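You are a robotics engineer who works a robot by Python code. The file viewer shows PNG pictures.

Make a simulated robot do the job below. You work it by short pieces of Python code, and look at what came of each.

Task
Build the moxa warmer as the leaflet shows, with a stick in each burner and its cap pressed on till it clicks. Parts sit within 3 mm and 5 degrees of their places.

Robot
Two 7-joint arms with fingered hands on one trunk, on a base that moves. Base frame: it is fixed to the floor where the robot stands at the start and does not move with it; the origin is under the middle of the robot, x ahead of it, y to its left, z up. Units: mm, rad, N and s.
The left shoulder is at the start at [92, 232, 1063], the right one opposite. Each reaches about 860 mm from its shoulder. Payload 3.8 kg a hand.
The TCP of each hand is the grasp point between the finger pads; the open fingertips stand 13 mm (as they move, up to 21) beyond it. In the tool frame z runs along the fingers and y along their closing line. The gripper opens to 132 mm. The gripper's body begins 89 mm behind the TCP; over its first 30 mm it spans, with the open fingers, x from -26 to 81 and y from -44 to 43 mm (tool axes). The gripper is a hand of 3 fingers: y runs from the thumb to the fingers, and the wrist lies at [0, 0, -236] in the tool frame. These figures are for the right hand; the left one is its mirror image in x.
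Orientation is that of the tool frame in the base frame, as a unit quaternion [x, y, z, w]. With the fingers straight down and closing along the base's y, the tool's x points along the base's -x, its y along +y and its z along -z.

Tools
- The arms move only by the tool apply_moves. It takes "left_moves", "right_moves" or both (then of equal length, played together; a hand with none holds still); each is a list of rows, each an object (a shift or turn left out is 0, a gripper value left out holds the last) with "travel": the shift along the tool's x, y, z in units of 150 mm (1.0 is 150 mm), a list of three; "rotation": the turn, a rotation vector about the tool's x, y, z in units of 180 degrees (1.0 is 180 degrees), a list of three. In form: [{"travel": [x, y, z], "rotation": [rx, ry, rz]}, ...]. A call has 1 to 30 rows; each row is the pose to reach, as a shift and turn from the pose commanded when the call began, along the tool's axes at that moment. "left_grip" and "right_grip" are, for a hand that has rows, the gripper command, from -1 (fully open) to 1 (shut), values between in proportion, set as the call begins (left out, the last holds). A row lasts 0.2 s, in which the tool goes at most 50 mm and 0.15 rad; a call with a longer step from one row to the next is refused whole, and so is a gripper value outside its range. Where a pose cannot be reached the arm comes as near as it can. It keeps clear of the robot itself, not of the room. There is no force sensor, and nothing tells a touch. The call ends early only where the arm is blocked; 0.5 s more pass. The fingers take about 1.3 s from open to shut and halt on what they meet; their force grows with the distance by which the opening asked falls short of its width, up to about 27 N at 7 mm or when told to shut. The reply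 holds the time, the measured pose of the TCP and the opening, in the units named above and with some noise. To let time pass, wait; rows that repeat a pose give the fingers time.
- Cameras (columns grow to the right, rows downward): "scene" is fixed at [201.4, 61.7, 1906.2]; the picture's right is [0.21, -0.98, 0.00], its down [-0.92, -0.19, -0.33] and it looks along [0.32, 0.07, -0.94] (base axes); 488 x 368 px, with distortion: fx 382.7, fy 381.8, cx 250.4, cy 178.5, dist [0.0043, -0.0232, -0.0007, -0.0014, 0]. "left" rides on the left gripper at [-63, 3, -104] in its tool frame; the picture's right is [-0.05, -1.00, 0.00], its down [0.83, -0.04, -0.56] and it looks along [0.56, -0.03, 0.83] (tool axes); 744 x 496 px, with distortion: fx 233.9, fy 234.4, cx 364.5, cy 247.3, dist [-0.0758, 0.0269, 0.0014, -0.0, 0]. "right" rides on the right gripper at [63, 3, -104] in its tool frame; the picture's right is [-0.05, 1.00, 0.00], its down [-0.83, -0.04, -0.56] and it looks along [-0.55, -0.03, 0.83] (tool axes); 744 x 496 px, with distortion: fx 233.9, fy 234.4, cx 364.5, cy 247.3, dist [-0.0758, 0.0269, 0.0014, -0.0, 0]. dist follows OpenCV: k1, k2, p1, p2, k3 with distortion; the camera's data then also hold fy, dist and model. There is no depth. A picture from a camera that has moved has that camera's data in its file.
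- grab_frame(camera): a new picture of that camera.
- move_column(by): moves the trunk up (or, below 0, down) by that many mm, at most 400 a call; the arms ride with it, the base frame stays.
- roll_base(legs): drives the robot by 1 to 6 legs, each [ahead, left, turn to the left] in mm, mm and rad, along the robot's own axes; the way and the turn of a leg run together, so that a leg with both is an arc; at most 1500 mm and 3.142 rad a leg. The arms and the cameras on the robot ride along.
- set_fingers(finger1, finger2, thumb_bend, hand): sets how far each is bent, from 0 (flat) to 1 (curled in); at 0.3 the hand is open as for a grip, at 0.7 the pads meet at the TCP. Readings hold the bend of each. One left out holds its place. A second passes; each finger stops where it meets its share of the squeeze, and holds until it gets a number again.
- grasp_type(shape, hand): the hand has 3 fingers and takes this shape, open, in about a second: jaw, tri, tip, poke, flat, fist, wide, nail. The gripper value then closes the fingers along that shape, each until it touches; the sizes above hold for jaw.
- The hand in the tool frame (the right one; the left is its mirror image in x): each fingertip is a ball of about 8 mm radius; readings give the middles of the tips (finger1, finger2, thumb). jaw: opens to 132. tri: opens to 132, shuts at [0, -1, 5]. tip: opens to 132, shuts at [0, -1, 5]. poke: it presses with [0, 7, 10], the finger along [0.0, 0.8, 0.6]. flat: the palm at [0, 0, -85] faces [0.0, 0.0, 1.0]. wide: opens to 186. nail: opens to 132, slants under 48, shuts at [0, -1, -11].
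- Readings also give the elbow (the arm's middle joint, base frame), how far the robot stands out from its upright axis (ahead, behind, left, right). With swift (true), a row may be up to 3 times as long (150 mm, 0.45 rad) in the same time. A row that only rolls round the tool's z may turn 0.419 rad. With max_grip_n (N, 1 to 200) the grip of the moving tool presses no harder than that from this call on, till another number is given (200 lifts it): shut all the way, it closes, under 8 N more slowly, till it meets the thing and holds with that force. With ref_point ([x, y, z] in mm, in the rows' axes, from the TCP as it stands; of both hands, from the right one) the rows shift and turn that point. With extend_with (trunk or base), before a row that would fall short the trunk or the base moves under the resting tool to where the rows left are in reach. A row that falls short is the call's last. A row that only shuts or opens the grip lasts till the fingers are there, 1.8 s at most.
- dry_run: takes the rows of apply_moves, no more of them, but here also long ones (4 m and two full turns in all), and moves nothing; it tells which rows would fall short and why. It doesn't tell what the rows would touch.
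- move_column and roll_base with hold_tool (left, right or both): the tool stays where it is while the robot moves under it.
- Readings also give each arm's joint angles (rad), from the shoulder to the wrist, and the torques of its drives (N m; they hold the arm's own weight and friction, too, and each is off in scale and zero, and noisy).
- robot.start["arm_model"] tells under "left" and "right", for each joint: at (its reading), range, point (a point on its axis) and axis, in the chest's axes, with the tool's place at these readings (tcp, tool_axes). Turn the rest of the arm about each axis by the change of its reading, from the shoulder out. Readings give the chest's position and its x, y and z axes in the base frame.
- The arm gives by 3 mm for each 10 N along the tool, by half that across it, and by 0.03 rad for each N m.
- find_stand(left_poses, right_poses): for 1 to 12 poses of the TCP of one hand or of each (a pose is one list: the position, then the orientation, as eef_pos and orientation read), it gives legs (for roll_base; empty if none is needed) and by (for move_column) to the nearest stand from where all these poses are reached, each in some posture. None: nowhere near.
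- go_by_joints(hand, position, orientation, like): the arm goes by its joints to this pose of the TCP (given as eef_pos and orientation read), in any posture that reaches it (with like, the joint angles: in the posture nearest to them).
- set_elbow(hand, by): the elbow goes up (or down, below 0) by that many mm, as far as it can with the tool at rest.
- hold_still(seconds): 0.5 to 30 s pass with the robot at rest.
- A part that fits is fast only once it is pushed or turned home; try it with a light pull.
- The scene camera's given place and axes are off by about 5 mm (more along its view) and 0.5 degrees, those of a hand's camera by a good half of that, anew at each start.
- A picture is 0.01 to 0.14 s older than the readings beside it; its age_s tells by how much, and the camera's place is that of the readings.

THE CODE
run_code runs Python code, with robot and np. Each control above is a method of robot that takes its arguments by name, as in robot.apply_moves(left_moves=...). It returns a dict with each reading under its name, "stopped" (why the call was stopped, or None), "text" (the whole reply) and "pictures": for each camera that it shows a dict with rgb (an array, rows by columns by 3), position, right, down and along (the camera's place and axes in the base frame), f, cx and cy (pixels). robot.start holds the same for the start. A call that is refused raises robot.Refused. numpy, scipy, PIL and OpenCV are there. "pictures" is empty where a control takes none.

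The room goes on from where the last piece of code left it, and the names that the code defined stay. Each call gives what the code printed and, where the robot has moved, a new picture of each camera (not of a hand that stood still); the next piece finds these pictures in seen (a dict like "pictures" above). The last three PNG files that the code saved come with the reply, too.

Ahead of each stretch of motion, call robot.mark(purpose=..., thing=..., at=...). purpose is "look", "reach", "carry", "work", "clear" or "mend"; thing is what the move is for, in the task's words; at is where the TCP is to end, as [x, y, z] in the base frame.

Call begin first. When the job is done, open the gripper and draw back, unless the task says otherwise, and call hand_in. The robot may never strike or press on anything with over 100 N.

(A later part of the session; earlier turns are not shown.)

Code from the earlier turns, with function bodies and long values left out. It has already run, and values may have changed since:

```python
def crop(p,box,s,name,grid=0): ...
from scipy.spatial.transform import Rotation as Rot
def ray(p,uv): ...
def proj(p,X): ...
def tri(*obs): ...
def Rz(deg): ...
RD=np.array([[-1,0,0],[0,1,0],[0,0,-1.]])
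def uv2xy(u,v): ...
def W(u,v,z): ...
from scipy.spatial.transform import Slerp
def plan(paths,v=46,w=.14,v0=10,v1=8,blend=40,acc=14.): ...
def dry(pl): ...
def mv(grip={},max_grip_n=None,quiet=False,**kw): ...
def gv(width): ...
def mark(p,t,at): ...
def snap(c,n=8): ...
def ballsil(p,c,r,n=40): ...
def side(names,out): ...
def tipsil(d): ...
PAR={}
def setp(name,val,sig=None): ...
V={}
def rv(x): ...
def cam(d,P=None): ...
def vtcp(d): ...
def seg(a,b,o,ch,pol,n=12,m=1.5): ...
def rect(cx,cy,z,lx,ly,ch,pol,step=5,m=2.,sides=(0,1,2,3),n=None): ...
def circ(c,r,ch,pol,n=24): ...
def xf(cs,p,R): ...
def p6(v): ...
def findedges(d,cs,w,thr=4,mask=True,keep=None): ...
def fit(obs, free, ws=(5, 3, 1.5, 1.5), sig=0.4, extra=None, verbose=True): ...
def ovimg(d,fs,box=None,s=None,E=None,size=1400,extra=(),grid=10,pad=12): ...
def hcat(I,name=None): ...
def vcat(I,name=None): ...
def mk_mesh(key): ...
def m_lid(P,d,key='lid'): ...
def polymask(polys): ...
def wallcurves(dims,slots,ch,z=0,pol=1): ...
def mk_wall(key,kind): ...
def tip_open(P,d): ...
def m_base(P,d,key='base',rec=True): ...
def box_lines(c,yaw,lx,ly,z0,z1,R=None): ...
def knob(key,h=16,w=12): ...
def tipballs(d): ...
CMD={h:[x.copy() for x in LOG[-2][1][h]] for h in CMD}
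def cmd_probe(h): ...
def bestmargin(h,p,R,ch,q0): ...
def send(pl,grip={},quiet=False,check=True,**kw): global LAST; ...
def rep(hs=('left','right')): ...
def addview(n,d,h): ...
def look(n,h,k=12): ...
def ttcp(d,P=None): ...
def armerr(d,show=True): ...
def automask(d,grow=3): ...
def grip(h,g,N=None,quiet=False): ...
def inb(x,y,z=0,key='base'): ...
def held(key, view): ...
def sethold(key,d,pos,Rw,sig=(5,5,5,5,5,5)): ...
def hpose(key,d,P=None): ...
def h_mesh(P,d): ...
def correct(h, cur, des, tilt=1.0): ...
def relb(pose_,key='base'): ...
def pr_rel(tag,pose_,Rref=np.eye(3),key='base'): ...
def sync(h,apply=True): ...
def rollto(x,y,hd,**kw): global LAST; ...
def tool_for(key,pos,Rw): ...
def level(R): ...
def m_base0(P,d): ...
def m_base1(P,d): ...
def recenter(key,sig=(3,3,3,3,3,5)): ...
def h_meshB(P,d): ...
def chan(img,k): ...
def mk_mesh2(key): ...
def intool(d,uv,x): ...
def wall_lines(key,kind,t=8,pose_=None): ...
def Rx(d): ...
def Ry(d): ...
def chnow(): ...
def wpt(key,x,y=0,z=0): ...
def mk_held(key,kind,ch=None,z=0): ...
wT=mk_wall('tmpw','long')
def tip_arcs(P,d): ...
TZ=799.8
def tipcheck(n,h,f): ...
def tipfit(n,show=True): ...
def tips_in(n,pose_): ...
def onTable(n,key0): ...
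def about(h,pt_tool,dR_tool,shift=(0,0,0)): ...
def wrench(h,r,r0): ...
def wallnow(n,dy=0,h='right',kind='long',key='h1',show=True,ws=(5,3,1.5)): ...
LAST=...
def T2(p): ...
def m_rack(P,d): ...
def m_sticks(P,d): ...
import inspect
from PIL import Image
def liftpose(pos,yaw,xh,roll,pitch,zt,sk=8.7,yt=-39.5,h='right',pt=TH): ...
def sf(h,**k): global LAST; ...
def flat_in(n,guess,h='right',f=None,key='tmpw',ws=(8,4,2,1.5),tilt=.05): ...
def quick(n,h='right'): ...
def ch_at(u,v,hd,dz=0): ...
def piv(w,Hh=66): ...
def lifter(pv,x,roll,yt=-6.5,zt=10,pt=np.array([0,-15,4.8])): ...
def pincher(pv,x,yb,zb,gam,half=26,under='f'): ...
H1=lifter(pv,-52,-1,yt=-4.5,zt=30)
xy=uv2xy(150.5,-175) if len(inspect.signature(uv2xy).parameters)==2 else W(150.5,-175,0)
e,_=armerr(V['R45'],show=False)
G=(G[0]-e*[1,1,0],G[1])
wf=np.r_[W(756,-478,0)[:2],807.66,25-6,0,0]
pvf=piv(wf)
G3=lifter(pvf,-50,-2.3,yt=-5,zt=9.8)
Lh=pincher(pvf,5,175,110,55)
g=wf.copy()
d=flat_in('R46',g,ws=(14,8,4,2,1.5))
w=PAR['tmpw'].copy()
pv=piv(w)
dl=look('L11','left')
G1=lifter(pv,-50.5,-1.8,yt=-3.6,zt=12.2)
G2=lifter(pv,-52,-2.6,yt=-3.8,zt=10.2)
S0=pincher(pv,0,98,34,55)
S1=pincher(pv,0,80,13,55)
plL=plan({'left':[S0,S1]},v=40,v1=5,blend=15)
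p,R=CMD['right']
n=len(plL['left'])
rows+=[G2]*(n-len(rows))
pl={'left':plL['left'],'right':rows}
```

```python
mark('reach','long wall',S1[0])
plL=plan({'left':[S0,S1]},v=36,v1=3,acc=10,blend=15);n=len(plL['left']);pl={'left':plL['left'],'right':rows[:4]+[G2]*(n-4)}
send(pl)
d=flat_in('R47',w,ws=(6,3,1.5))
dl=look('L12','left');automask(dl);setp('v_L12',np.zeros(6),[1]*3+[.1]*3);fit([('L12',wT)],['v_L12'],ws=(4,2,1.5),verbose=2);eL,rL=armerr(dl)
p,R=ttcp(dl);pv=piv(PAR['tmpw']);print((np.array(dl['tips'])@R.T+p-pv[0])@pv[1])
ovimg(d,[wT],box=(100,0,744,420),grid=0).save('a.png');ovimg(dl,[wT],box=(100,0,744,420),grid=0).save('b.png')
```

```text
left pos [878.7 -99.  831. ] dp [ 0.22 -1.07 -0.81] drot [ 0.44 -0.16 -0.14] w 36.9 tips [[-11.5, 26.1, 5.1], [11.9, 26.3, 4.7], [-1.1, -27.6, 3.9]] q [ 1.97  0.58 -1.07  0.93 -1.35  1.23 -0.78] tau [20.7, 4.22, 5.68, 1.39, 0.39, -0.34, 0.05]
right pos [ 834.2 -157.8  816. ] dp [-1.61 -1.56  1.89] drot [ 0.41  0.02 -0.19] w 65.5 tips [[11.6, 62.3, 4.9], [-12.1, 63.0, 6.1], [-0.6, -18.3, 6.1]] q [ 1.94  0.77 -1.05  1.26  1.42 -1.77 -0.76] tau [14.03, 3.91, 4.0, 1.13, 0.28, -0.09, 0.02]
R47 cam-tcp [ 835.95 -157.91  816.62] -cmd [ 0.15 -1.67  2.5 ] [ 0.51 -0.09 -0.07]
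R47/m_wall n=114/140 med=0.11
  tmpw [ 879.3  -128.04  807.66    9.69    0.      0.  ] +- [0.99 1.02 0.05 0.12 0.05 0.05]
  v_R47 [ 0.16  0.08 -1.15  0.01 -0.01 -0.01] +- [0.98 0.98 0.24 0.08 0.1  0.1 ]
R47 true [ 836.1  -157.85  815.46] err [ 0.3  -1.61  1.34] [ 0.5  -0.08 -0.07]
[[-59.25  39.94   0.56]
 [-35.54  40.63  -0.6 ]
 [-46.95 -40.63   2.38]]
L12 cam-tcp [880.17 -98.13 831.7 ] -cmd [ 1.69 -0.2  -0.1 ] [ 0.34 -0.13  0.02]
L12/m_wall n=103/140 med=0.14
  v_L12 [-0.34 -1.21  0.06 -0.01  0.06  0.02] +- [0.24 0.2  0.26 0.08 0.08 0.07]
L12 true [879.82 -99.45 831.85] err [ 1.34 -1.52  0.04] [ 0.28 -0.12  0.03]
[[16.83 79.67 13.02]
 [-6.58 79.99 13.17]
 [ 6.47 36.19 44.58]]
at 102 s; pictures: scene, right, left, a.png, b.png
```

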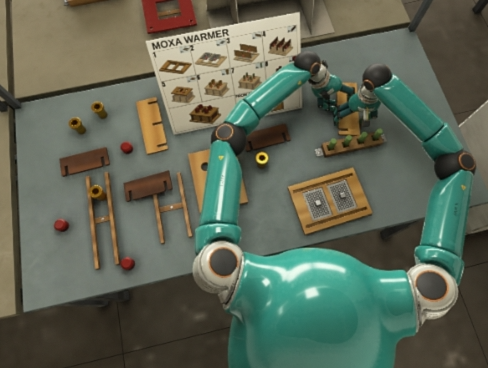

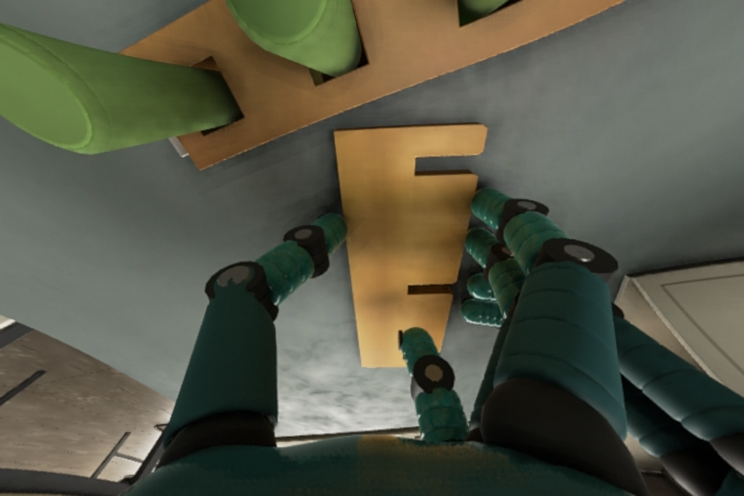

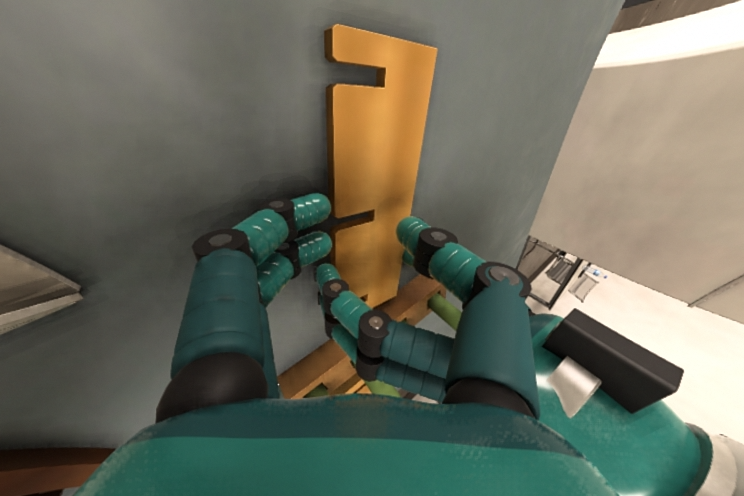

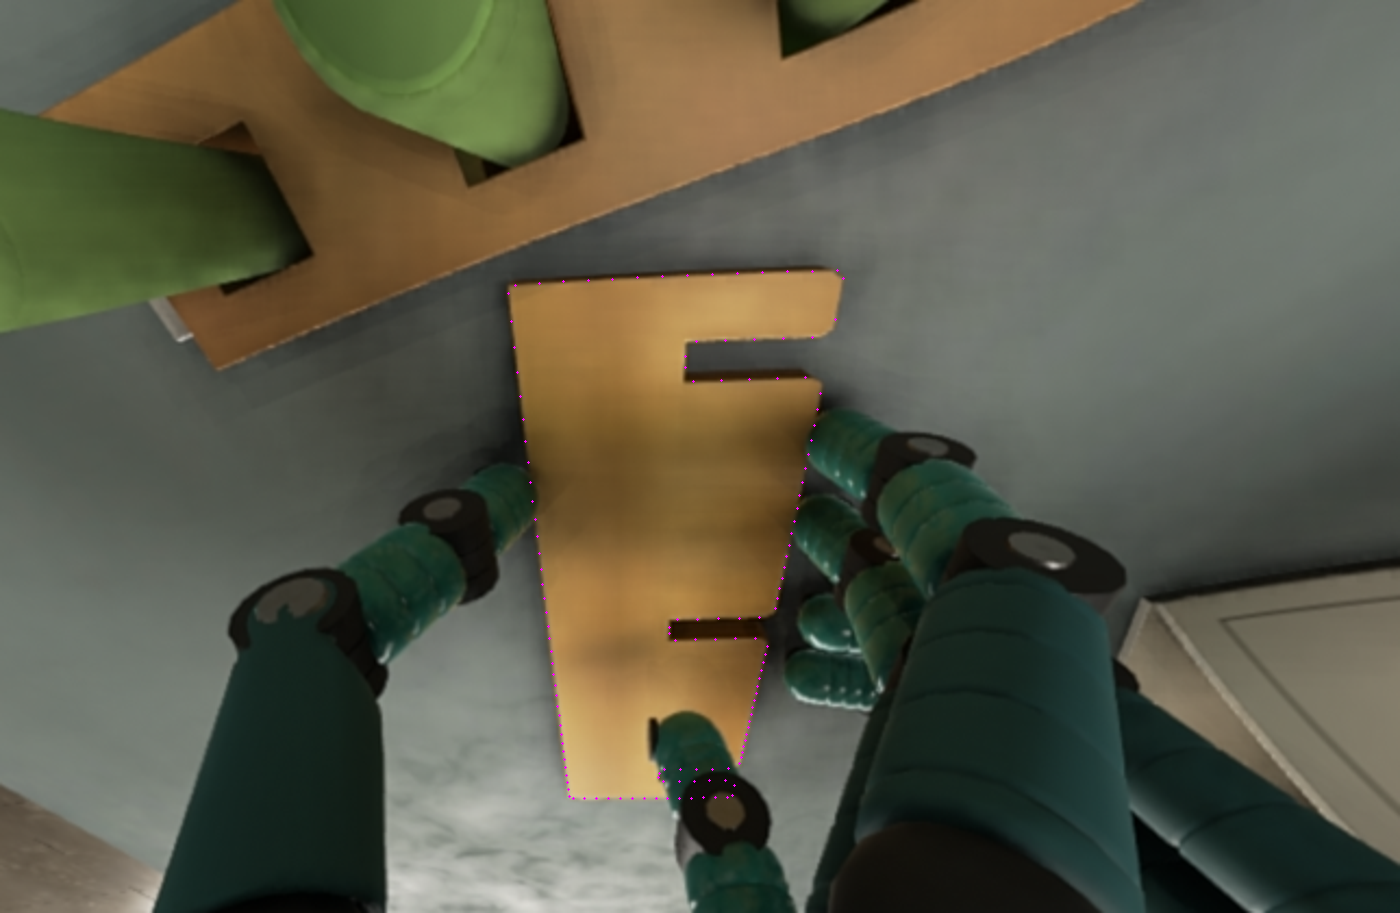

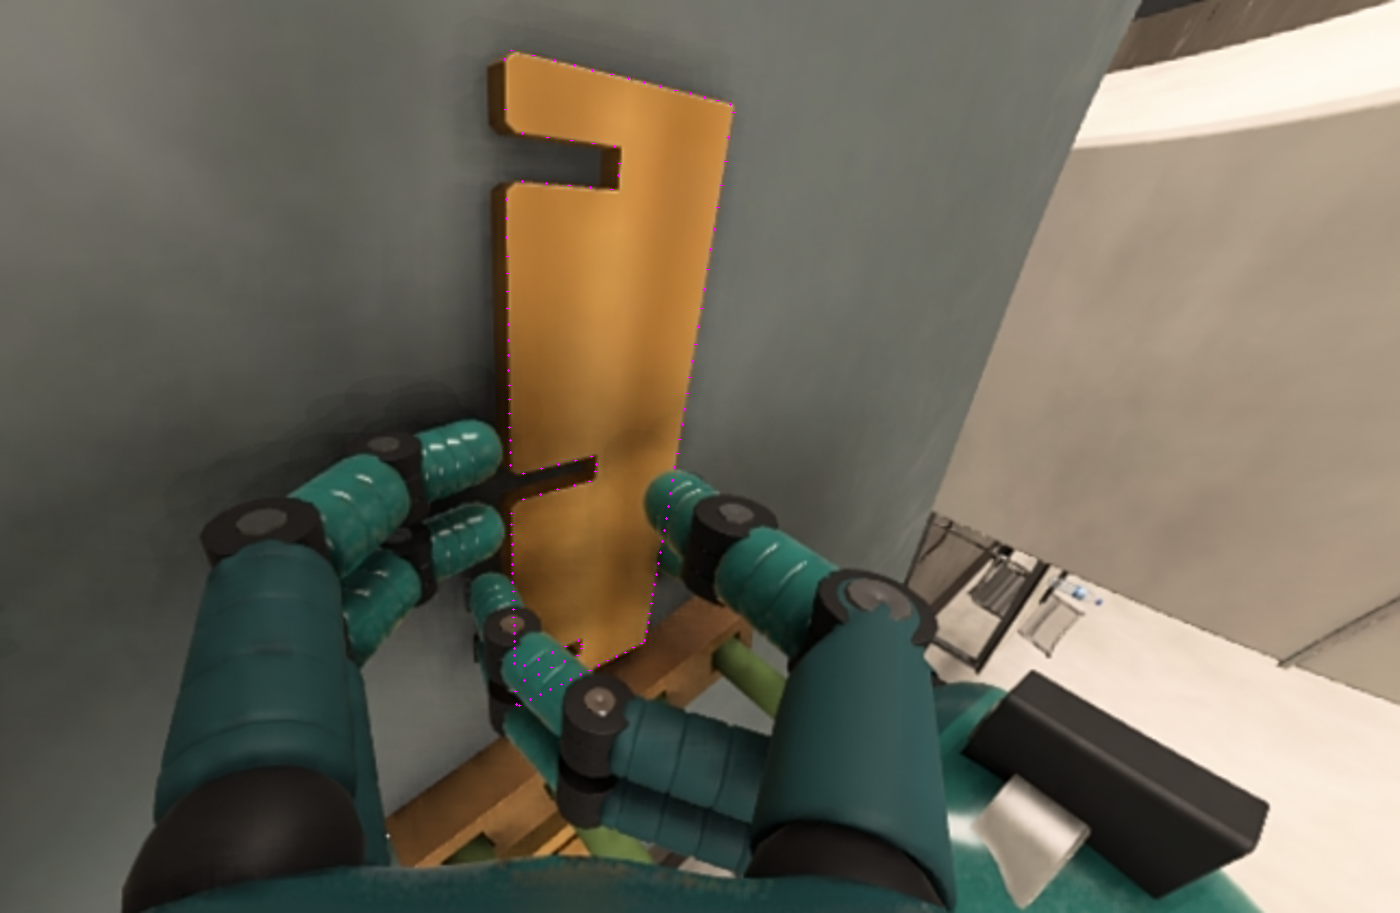

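```python
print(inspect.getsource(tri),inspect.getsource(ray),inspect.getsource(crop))
ims=[]
for n,m,box in(('L11','R46',(430,170,560,290)),('L12','R47',(500,280,720,450))):
    d=V[n];p,R=ttcp(V[m]);ex=[]
    for z in(-90,-120,-150,-180):
        ex.append(np.array([[-28,-30,z],[-28,30,z],[-60,30,z],[-60,-30,z],[-28,-30,z]])@R.T+p)
    ims.append(ovimg(d,[wT],box=box,size=780,grid=10))
    print(proj(cam(d),np.array([[63,3,-104],[-63,3,-104],[0,0,-104],[0,0,-236]])@R.T+p))
hcat(ims).save('a.png')
```

```text
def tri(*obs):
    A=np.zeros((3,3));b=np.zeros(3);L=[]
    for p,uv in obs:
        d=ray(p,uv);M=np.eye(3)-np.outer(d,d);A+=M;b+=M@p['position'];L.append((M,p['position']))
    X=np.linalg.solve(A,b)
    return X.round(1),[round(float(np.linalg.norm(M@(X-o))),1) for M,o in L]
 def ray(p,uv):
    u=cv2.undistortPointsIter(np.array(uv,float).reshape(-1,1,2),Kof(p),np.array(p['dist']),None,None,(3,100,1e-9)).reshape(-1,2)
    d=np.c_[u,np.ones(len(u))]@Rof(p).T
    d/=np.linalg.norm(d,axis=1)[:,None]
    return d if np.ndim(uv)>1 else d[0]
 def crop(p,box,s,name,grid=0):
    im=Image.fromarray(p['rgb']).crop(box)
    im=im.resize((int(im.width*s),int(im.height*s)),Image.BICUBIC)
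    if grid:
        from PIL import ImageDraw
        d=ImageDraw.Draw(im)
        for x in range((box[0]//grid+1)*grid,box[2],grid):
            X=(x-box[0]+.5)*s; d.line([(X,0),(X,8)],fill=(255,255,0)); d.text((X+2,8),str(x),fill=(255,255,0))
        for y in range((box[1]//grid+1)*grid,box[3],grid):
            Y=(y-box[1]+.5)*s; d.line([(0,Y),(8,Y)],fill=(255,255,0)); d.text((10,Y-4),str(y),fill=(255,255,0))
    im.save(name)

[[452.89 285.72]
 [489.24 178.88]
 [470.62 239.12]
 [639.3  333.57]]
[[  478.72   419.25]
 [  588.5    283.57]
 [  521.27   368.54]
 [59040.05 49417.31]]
at 102 s; pictures: a.png
```

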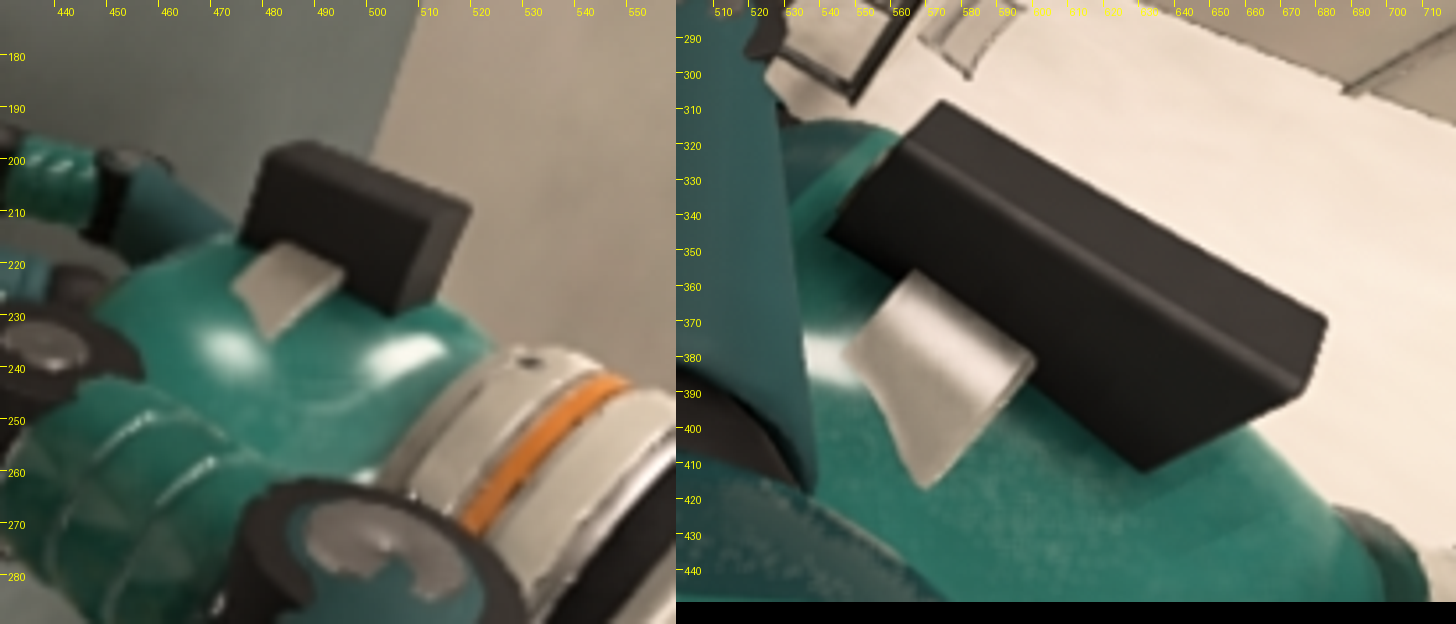

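```python
def intool(n,m):
    c=dict(cam(V[n]));p,R=ttcp(V[m])
    c['position']=R.T@(np.array(c['position'])-p)
    for k in('right','down','along'):c[k]=R.T@np.array(c[k])
    return c
c1=intool('L11','R46');c2=intool('L12','R47')
for a,b in(((476,215.5),(542,346)),((505,230),(631,412)),((481,199),(564,319)),((513.5,210.5),(676,391)),((520,209),(683,370)),((489,196.5),(575,308))):
    print(tri((c1,a),(c2,b)))
print(c2['position'])
```

```text
(array([ -28.9,    8.1, -105.3]), [0.4, 0.4])
(array([ -28.5,    8. , -134.9]), [0.2, 0.2])
(array([ -45.5,    6.7, -104.8]), [0.5, 0.5])
(array([ -46.7,    8.5, -135.1]), [0.4, 0.4])
(array([ -45.9,   -4.4, -135. ]), [0.1, 0.1])
(array([ -45.8,   -5.1, -105.1]), [0.1, 0.1])
[-116.95  111.32 -109.56]
at 102 s; pictures: none, as the robot has not moved
```

```python
w=PAR['tmpw'].copy();PAR['longR5']=w.copy();pv=piv(w)
def rollabout(h,pv,degs,pt=np.array([0,-15,4.8]),dz=None):
    p0,R0=CMD[h];c=p0+R0@pt;out=[]
    for i,a in enumerate(degs):
        R=pv[1]@Rx(a)@pv[1].T@R0;out.append((c+[0,0,0 if dz is None else dz[i]]-R@pt,R))
    return out
rowsR=rollabout('right',pv,[5,12,19,23.5,24.5,24.5],dz=[.3,.6,.7,.8,.8,.8])
offL=-eL*[1,1,0]
rowsL=[(lambda P:(P[0]+offL,P[1]))(pincher(pv,x,y,z,55)) for x,y,z in((3,80,12.5),(1,78,12),(0,73,11.5),(0,64,11.5),(0,56,11.5),(0,54,12))]
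pl={'left':rowsL,'right':rowsR};r=dry(pl);assert 'every row' in r['text']
mark('work','long wall',rowsR[-1][0])
sf('right',thumb_bend=.72)
send(pl,check=False)
d=quick('R48');dl=quick('L13','left')
Image.fromarray(d['rgb']).resize((1488,992),Image.BICUBIC).save('a.png');Image.fromarray(dl['rgb']).resize((1488,992),Image.BICUBIC).save('b.png')
```

```text
6 rows: every row is in reach
left fingertips at the last pose, as now bent (base frame): [[886.0, -104.0, 812.0], [863.0, -108.0, 812.0], [882.0, -148.0, 843.0]]
right fingertips at the last pose, as now bent (base frame): [[814.0, -103.0, 839.0], [838.0, -97.0, 839.0], [839.0, -174.0, 809.0]]
sf {'thumb_bend': 0.72} None [ 62.9   3.7  64.1   5.4 -15.3   5.5] [0.36, 0.36, 0.68]
left pos [ 877.5 -124.3  830.6] dp [-0.02 -0.32 -0.21] drot [ 0.44 -0.16  0.  ] w 36.8 tips [[-11.5, 26.1, 5.1], [12.3, 27.5, 4.7], [-1.1, -27.6, 3.9]] q [ 1.99  0.52 -1.08  0.9  -1.36  1.22 -0.76] tau [20.97, 4.28, 6.05, 1.8, 0.52, -0.56, 0.04]
right pos [ 836.8 -160.   821. ] dp [ 0.47 -0.73  0.15] drot [-0.03 -0.04  0.33] w 50.8 tips [[12.3, 60.7, 5.1], [-11.8, 63.3, 5.4], [-0.4, -3.4, 2.3]] q [ 1.75  0.91 -0.82  1.3   1.63 -1.59 -0.91] tau [16.03, 5.2, 5.39, 1.42, 0.37, 0.32, 0.1]
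at 104 s; pictures: scene, right, left, a.png, b.png
```

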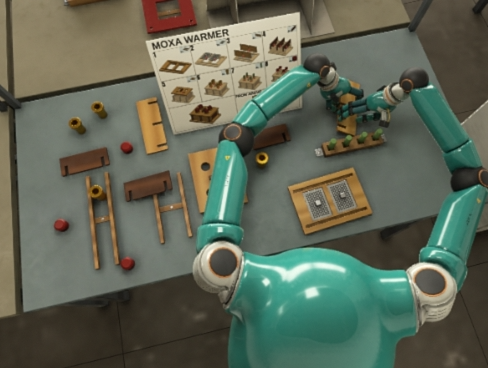

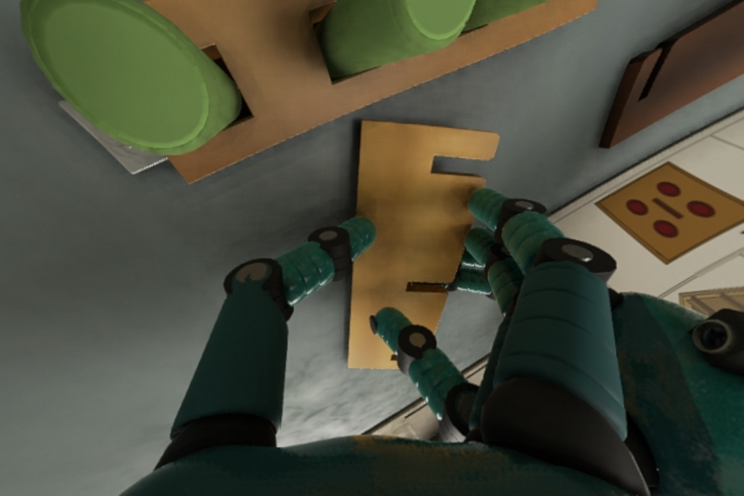

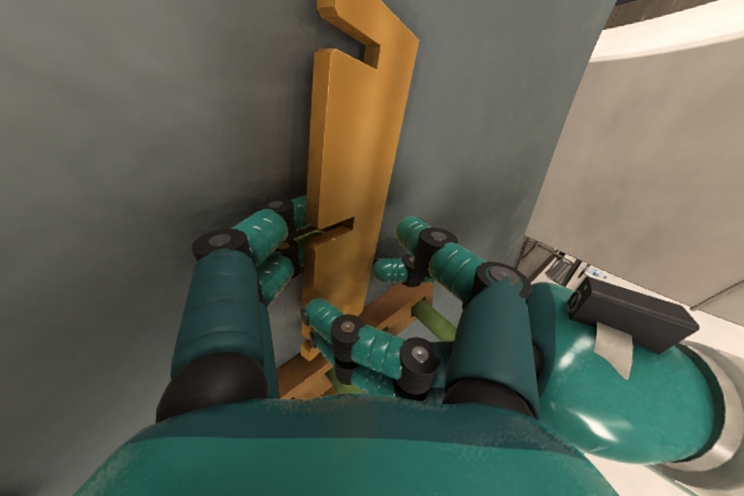

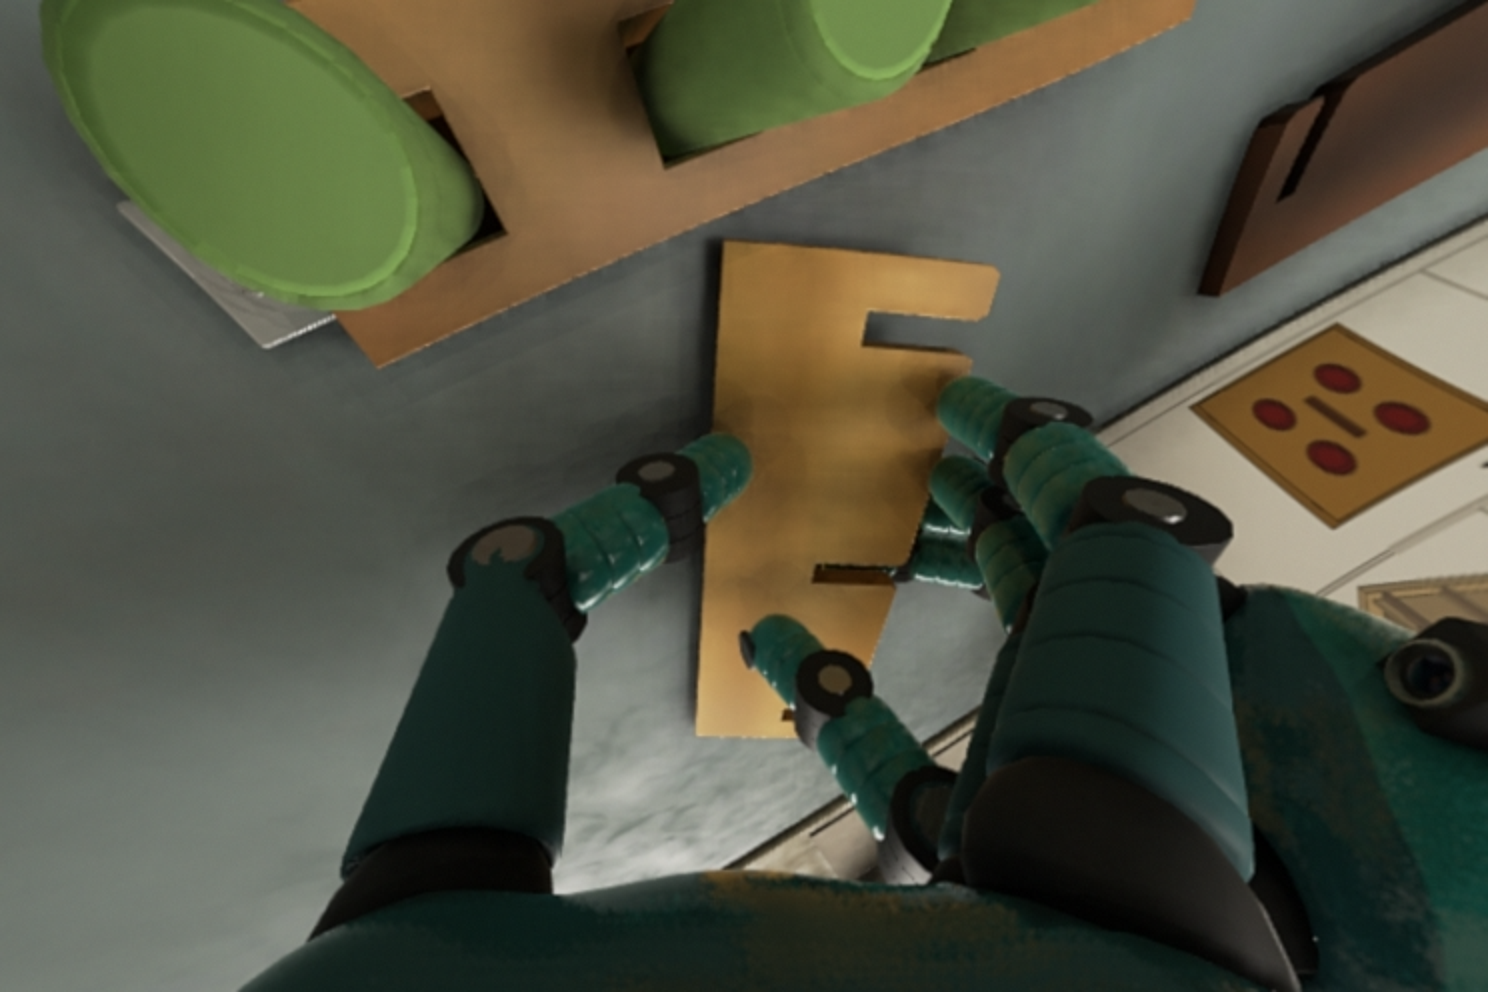

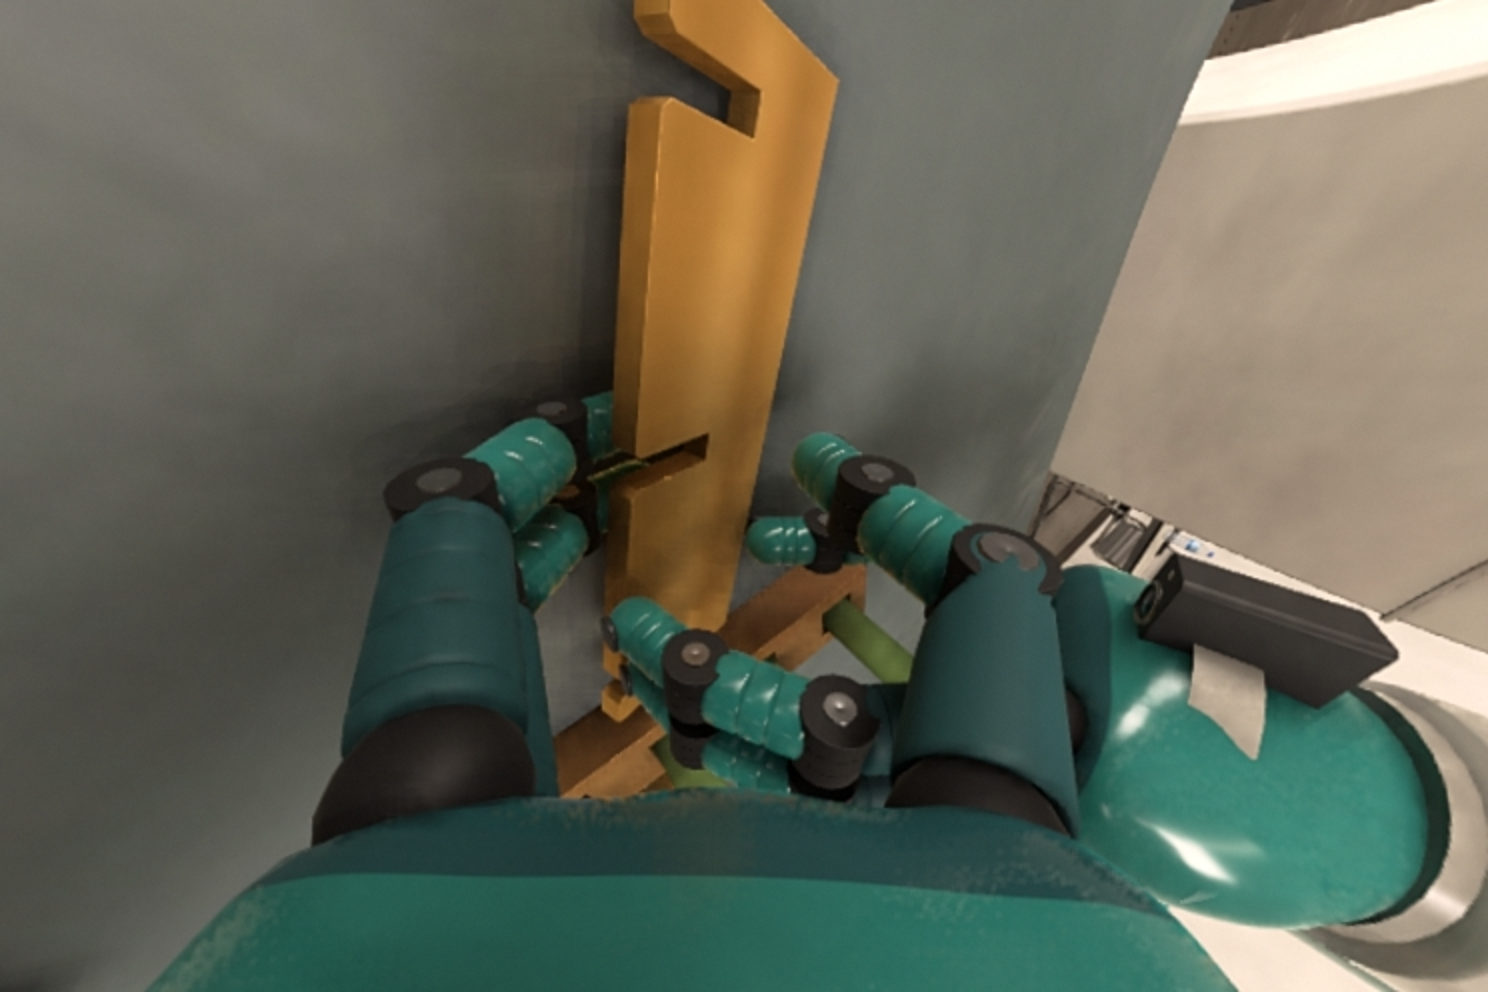

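```python
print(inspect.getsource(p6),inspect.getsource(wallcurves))
def fit_tilted(views,w,th,key='tmpw',f=None,Hh=66,dy=0):
    pv=piv(w,Hh);best=None
    for n in views:automask(V[n]);setp('v_'+n,np.zeros(6),[.7]*3+[.1]*3)
    for t in(th,th-3,th+3):
      for dyy in(dy,dy+4):
        R=pv[1]@Rx(t);c=pv[0]+pv[1]@[0,dyy,0]+R@[0,Hh/2,8]
        for n in views:PAR['v_'+n]=np.zeros(6)
        setp(key,np.r_[c,w[3],t,0],[4,4,3,4,5,1])
        E=fit([(n,f or wT) for n in views],[key]+['v_'+n for n in views],ws=(8,4,2,1.5),verbose=False);sc=0
        for n,(u,nn,ok) in zip(views,E):
            r=((proj(cam(V[n]),np.concatenate([c['X'] for c in (f or wT)(PAR,V[n])]))-u)*nn).sum(1);sc+=(ok&(np.abs(r)<.4)).sum()
        if best is None or sc>best[0]:best=(sc,{k:PAR[k].copy() for k in[key]+['v_'+n for n in views]})
    PAR.update(best[1]);print('inliers',best[0],PAR[key]);pw,Rw=p6(PAR[key])
    for n in views:
        p,R=ttcp(V[n]);print(n,'tips in wall',((np.array(V[n]['tips'])@R.T+p-pw)@Rw).ravel())
d=look('R49','right',4);dl=look('L14','left',4)
print(p6(np.array([0,0,0,0,20,0]))[1])
fit_tilted(['R49','L14'],PAR['longR5'],20)
hcat([ovimg(d,[wT],box=(280,80,560,400),grid=0,size=900),ovimg(dl,[wT],box=(230,0,520,400),grid=0,size=900)]).save('a.png')
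```

```text
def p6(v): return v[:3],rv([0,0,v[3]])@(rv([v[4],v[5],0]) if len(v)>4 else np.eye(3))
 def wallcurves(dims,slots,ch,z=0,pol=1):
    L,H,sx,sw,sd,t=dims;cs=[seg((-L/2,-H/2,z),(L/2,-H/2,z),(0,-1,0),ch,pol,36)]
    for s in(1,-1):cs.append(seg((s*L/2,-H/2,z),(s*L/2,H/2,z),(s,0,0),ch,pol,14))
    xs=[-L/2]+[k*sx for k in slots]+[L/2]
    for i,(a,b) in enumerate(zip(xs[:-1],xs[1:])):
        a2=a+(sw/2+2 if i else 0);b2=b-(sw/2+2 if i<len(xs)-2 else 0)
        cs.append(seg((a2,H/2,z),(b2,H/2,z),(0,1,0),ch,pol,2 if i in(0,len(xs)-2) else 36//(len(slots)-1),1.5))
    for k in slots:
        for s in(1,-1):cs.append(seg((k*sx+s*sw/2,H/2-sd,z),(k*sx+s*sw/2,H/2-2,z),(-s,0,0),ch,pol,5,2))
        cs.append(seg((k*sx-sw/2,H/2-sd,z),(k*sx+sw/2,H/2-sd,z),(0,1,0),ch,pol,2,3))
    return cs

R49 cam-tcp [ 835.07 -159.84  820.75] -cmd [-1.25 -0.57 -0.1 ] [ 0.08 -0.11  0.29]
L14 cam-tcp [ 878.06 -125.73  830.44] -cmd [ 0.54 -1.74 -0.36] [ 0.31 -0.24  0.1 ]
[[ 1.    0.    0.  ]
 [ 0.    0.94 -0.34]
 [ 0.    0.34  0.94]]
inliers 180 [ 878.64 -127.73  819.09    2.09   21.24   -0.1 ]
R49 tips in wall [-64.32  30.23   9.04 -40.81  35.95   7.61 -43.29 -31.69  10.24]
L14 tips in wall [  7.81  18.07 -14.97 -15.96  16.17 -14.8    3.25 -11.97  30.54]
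at 104 s; pictures: a.png
```

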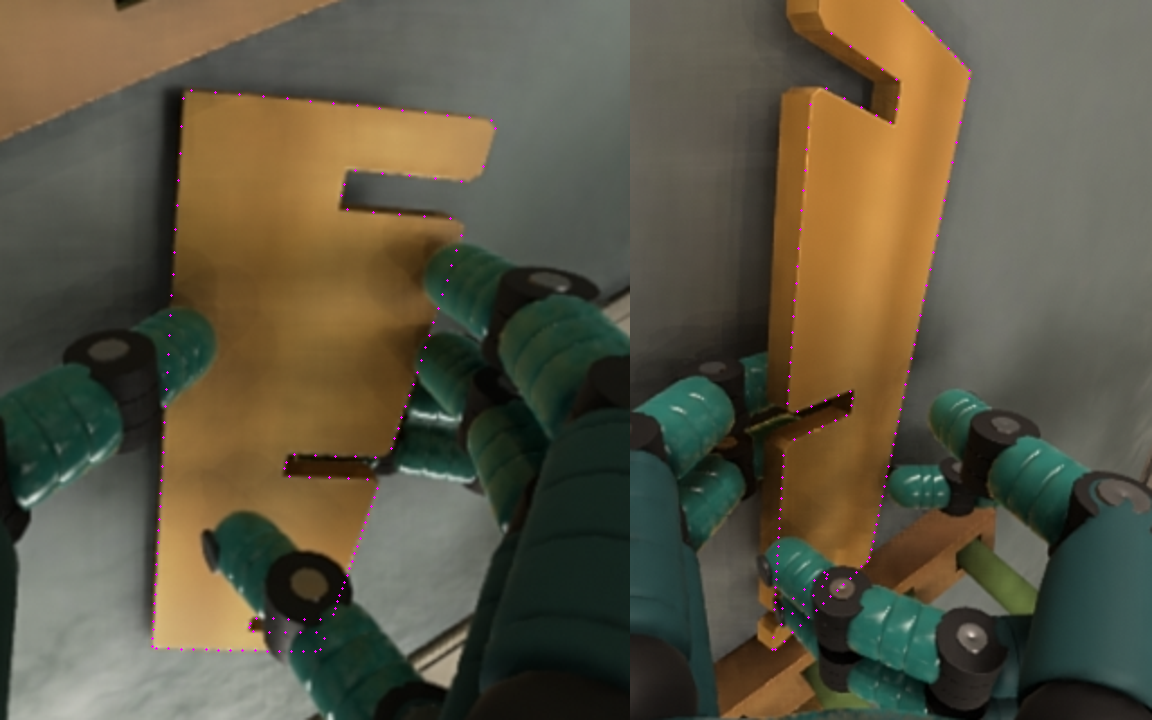

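```python
def pv_of(v,Hh=66):
    pw,Rw=p6(v);q=pw+Rw@[0,-Hh/2,-8];return np.r_[q[:2],TZ],Rz(v[3])
pv=pv_of(PAR['tmpw']);e,_=armerr(V['L14'])
def pinchM(pv,x,My,Mz,gam,under='f'): return pincher(pv,x,My,Mz,gam,half=0,under=under)
p,R=CMD['left'];M0=(p+e+R@[0,0,5]-pv[0])@pv[1];print(M0)
wp=[]
for f,My,Mz in((.5,27,36),(1,19,42)):
    P=pinchM(pv,M0[0]*(1-f),My,Mz,55+5*f);wp.append((P[0]-e,Slerp([0,1],Rot.from_matrix(np.array([R,P[1]])))(min(1,f*1.3)).as_matrix()))
pr,Rr=CMD['right']
pl=plan({'left':wp,'right':[(pr+[2,-6,40],Rr),(W(680,-545,915),Rz(15)@Rx(30)@RD)]},v=24,v0=14,blend=20)
print(len(pl['left']))
mark('reach','long wall',wp[-1][0])
send(pl,grip={'left':1})
dl=look('L15','left',4);d=look('R50','right',4)
Image.fromarray(dl['rgb']).resize((1488,992),Image.BICUBIC).save('b.png')
```

```text
L14 true [ 877.4  -125.45  830.71] err [-0.12 -1.47 -0.1 ] [ 0.32 -0.2   0.1 ]
[-0.81 27.34 26.81]
6
left pos [ 880.  -132.8  846.3] dp [ 0.97 -0.18  0.07] drot [-0.27  0.06 -0.09] w 11.8 tips [[-12.0, 10.3, 5.4], [12.5, 23.6, 5.3], [-0.4, -12.3, 3.8]] q [ 2.11  0.38 -1.09  0.59 -1.33  1.38 -0.99] tau [20.63, 4.8, 4.56, 1.85, 0.35, -0.39, 0.1]
right pos [ 846.6 -206.3  916.2] dp [-0.02  0.26  1.2 ] drot [ 0.3  -0.11  0.19] w 47.8 tips [[12.3, 60.7, 5.1], [-11.8, 63.3, 5.4], [-0.1, -1.5, 0.9]] q [ 1.86  0.98 -0.73  1.1   1.81 -1.76 -1.13] tau [15.92, 5.48, 4.76, 1.62, 0.45, 0.15, 0.12]
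L15 cam-tcp [ 878.67 -132.81  846.62] -cmd [-0.35 -0.19  0.39] [-0.26  0.01 -0.12]
R50 cam-tcp [ 846.65 -208.2   915.5 ] -cmd [ 0.04 -1.64  0.5 ] [ 0.33 -0.04  0.26]
at 106 s; pictures: scene, right, left, b.png
```

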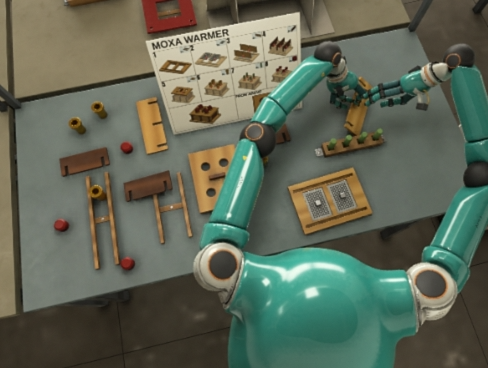

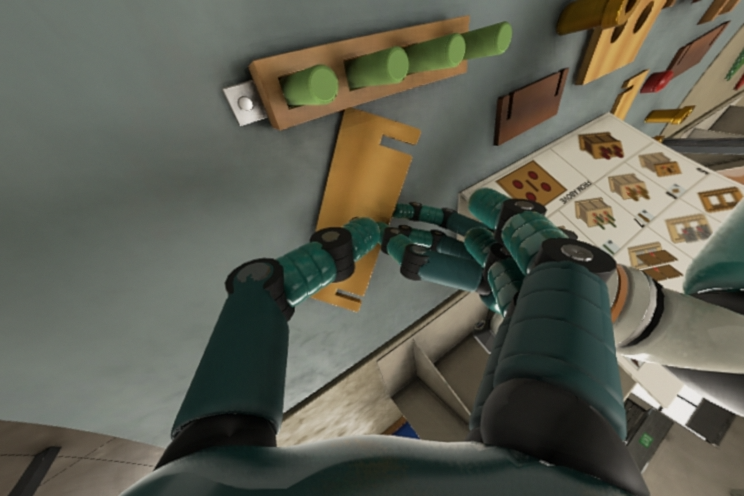

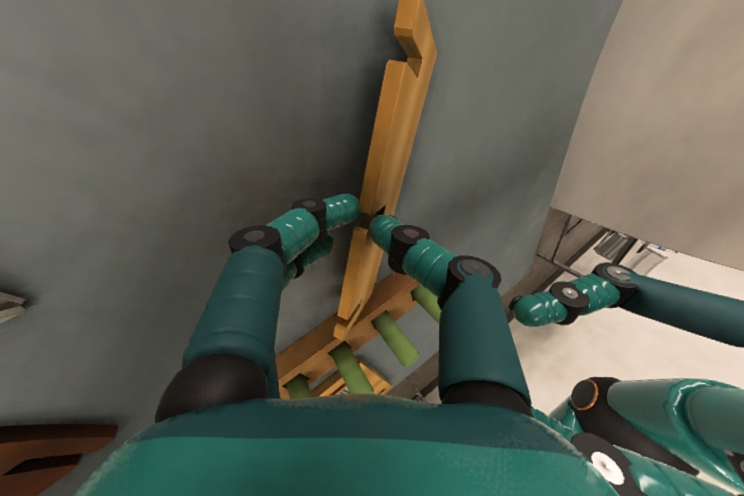

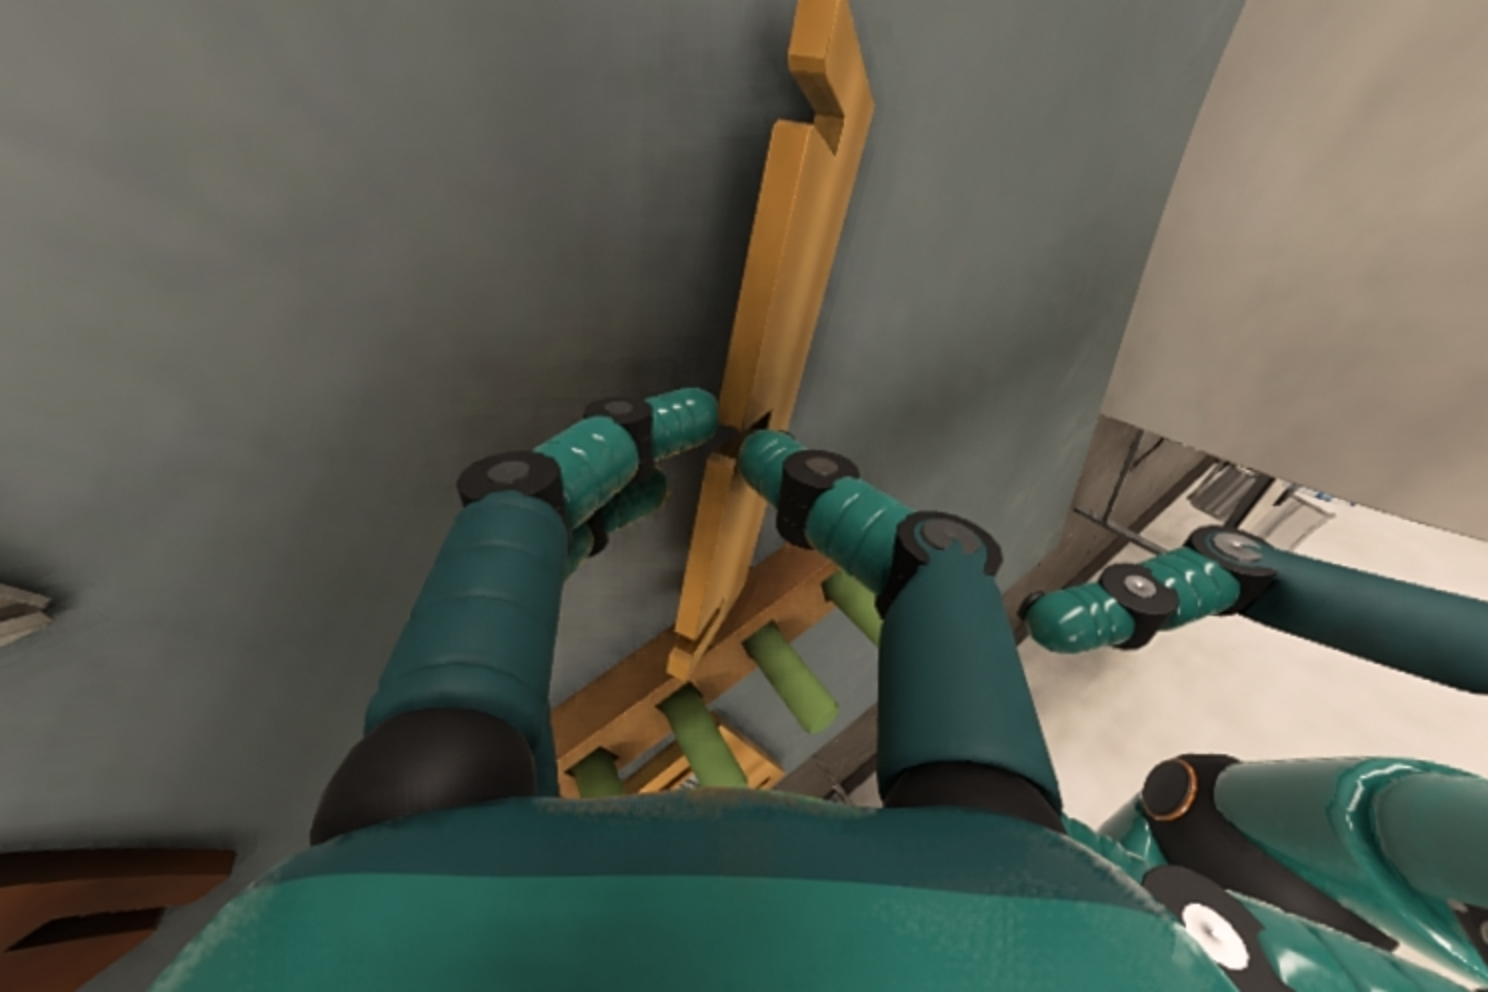

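```python
def fit_pose(views,guesses,key='tmpw',f=None,sig=(5,5,4,5,6,2),ws=(8,4,2,1.5),vs=.7):
    best=None;f=f or wT
    for n in views:automask(V[n]);setp('v_'+n,np.zeros(6),[vs]*3+[.1]*3)
    for g in guesses:
        for n in views:PAR['v_'+n]=np.zeros(6)
        setp(key,g,sig)
        E=fit([(n,f) for n in views],[key]+['v_'+n for n in views],ws=ws,verbose=False);sc=0
        for n,(u,nn,ok) in zip(views,E):
            r=((proj(cam(V[n]),np.concatenate([c['X'] for c in f(PAR,V[n])]))-u)*nn).sum(1);sc+=(ok&(np.abs(r)<.4)).sum()
        if best is None or sc>best[0]:best=(sc,{k:PAR[k].copy() for k in[key]+['v_'+n for n in views]})
    PAR.update(best[1]);print('inliers',best[0],PAR[key]);pw,Rw=p6(PAR[key])
    for n in views:
        p,R=ttcp(V[n]);print(n,'tips in wall',((np.array(V[n]['tips'])@R.T+p-pw)@Rw).ravel())
p,R=ttcp(V['L15']);M=p+R@[0,0,5];gs=[]
for yaw in(0,-5,-9):
    for t in(35,42,49):
        Rw=Rz(yaw)@Rx(t);s=(M[2]-TZ-4*np.cos(np.radians(t)))/np.sin(np.radians(t));gs.append(np.r_[M+Rw@[0,33-s,4],yaw,t,0])
fit_pose(['R50','L15'],gs)
hcat([ovimg(V['R50'],[wT],box=(280,80,500,330),grid=0,size=1000),ovimg(V['L15'],[wT],box=(260,0,480,360),grid=0,size=1000)]).save('a.png')
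print(LAST['left_bend'],LAST['left_shape'],LAST['left_fingertips'])
```

```text
inliers 172 [ 879.95 -161.4   826.71   -7.79   37.6    -0.03]
R50 tips in wall [-59.69  66.16  93.94 -38.46  76.06  87.69 -26.36  12.41 100.29]
L15 tips in wall [  5.74  34.71 -13.75 -20.37  36.39 -23.37  -2.5   26.34   8.84]
[0.68, 0.6, 0.68] tip [[-12.0, 10.3, 5.4], [12.5, 23.6, 5.3], [-0.4, -12.3, 3.8]]
at 106 s; pictures: a.png
```

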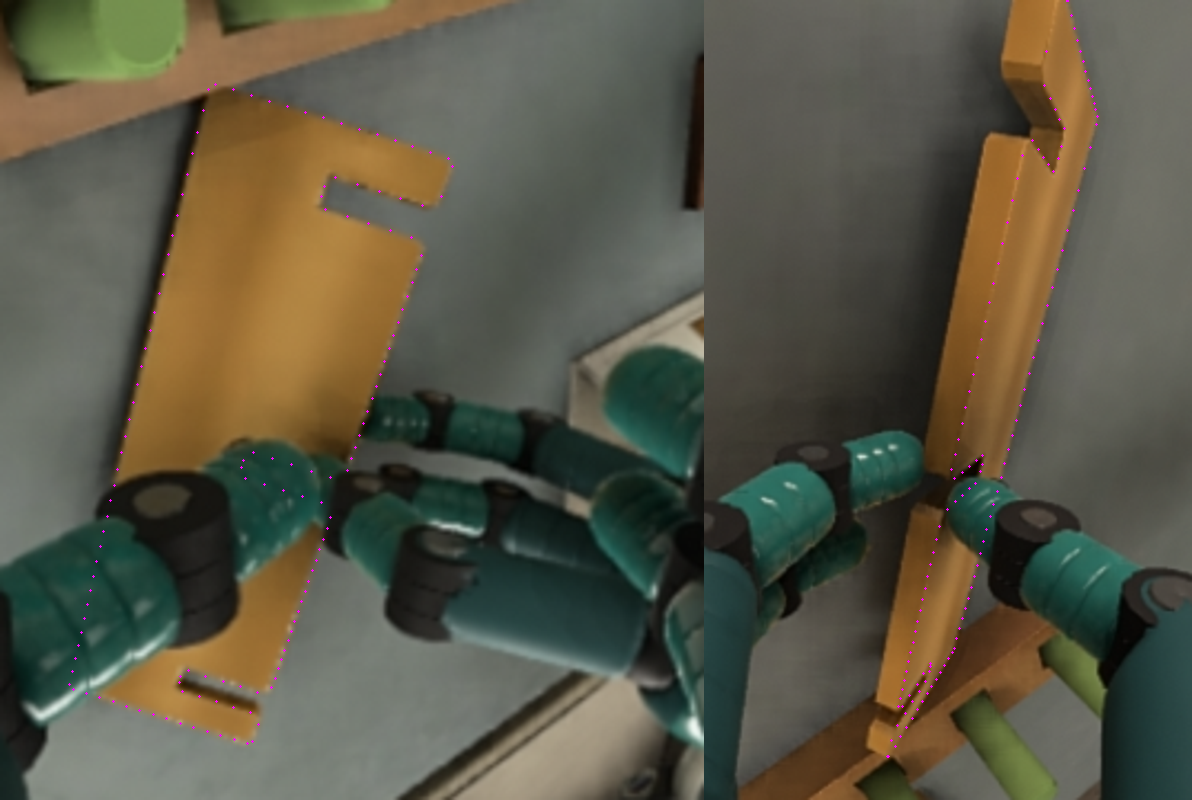

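```python
PAR['longR6']=PAR['tmpw'].copy();pv=pv_of(PAR['longR6']);e,_=armerr(V['R50'])
def pusher(pv,x,y,z,dyaw=0,roll=1.,pt=np.array([0,62,5.2])):
    R=pv[1]@Rz(dyaw)@Rx(roll)@RD;return pv[0]+pv[1]@np.array([x,y,z])-R@pt,R
A0=pusher(pv,45,-30,45,2);A1=pusher(pv,45,-19,9.6,2);A2=pusher(pv,45,3,9.2,8)
pl=plan({'right':[A0,A1]},v=36,v1=5,blend=15)
rows=pl['right'];n0=len(rows)
for f in(.2,.45,.7,.9,1): rows.append((A1[0]*(1-f)+A2[0]*f,Slerp([0,1],Rot.from_matrix(np.array([A1[1],A2[1]])))(f).as_matrix()))
mark('mend','long wall',A2[0])
send({'right':rows})
dl=look('L16','left',4);d=look('R51','right',4);rep(['left'])
p,R=ttcp(V['L16']);M=p+R@[0,0,5];gs=[]
for yaw in(3,-1,-5):
    for t in(42,49,55):
        Rw=Rz(yaw)@Rx(t);s=(M[2]-TZ-4*np.cos(np.radians(t)))/np.sin(np.radians(t));gs.append(np.r_[M+Rw@[0,33-s,4],yaw,t,0])
fit_pose(['R51','L16'],gs)
hcat([ovimg(V['R51'],[wT],box=(350,0,744,400),grid=0,size=1000),ovimg(V['L16'],[wT],box=(260,0,520,400),grid=0,size=1000)]).save('a.png')
```

```text
R50 true [ 846.49 -207.92  915.26] err [-0.13 -1.36  0.26] [ 0.34 -0.04  0.27]
right pos [ 923.  -249.5  814.4] dp [ 0.71 -1.82  1.28] drot [ 0.15 -0.34 -0.21] w 46.7 tips [[11.0, 59.0, 5.1], [-11.8, 51.6, 7.4], [-0.1, -1.5, 0.9]] q [ 1.97  0.76 -1.01  0.75  1.37 -1.7  -1.07] tau [15.39, 2.01, 3.07, 2.25, 0.74, 0.55, 0.11]
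L16 cam-tcp [ 877.22 -130.96  849.75] -cmd [-1.8   1.66  3.52] [-0.23 -0.03 -0.03]
R51 cam-tcp [ 922.41 -250.45  815.65] -cmd [ 0.11 -2.77  2.53] [ 0.21 -0.34 -0.3 ]
left pos [ 878.  -131.6  848.9] dp [-1.03  1.02  2.67] drot [-0.16 -0.13  0.08] w 6.2 tips [[-12.0, 9.4, 6.2], [11.8, 16.9, 2.8], [-0.2, -8.7, 3.5]] q [ 2.11  0.38 -1.09  0.59 -1.33  1.39 -0.98] tau [19.36, 2.33, 3.57, 1.84, 0.51, -0.56, -0.06]
inliers 25 [ 875.92 -150.44  825.47  -14.63   57.04    5.92]
R51 tips in wall [ 44.41 -25.82  22.    68.36 -27.38  23.99  67.32 -52.51  72.64]
L16 tips in wall [  6.31  27.11 -14.59 -18.59  25.77 -18.08  -2.66  27.07   5.25]
at 109 s; pictures: scene, right, left, a.png
```

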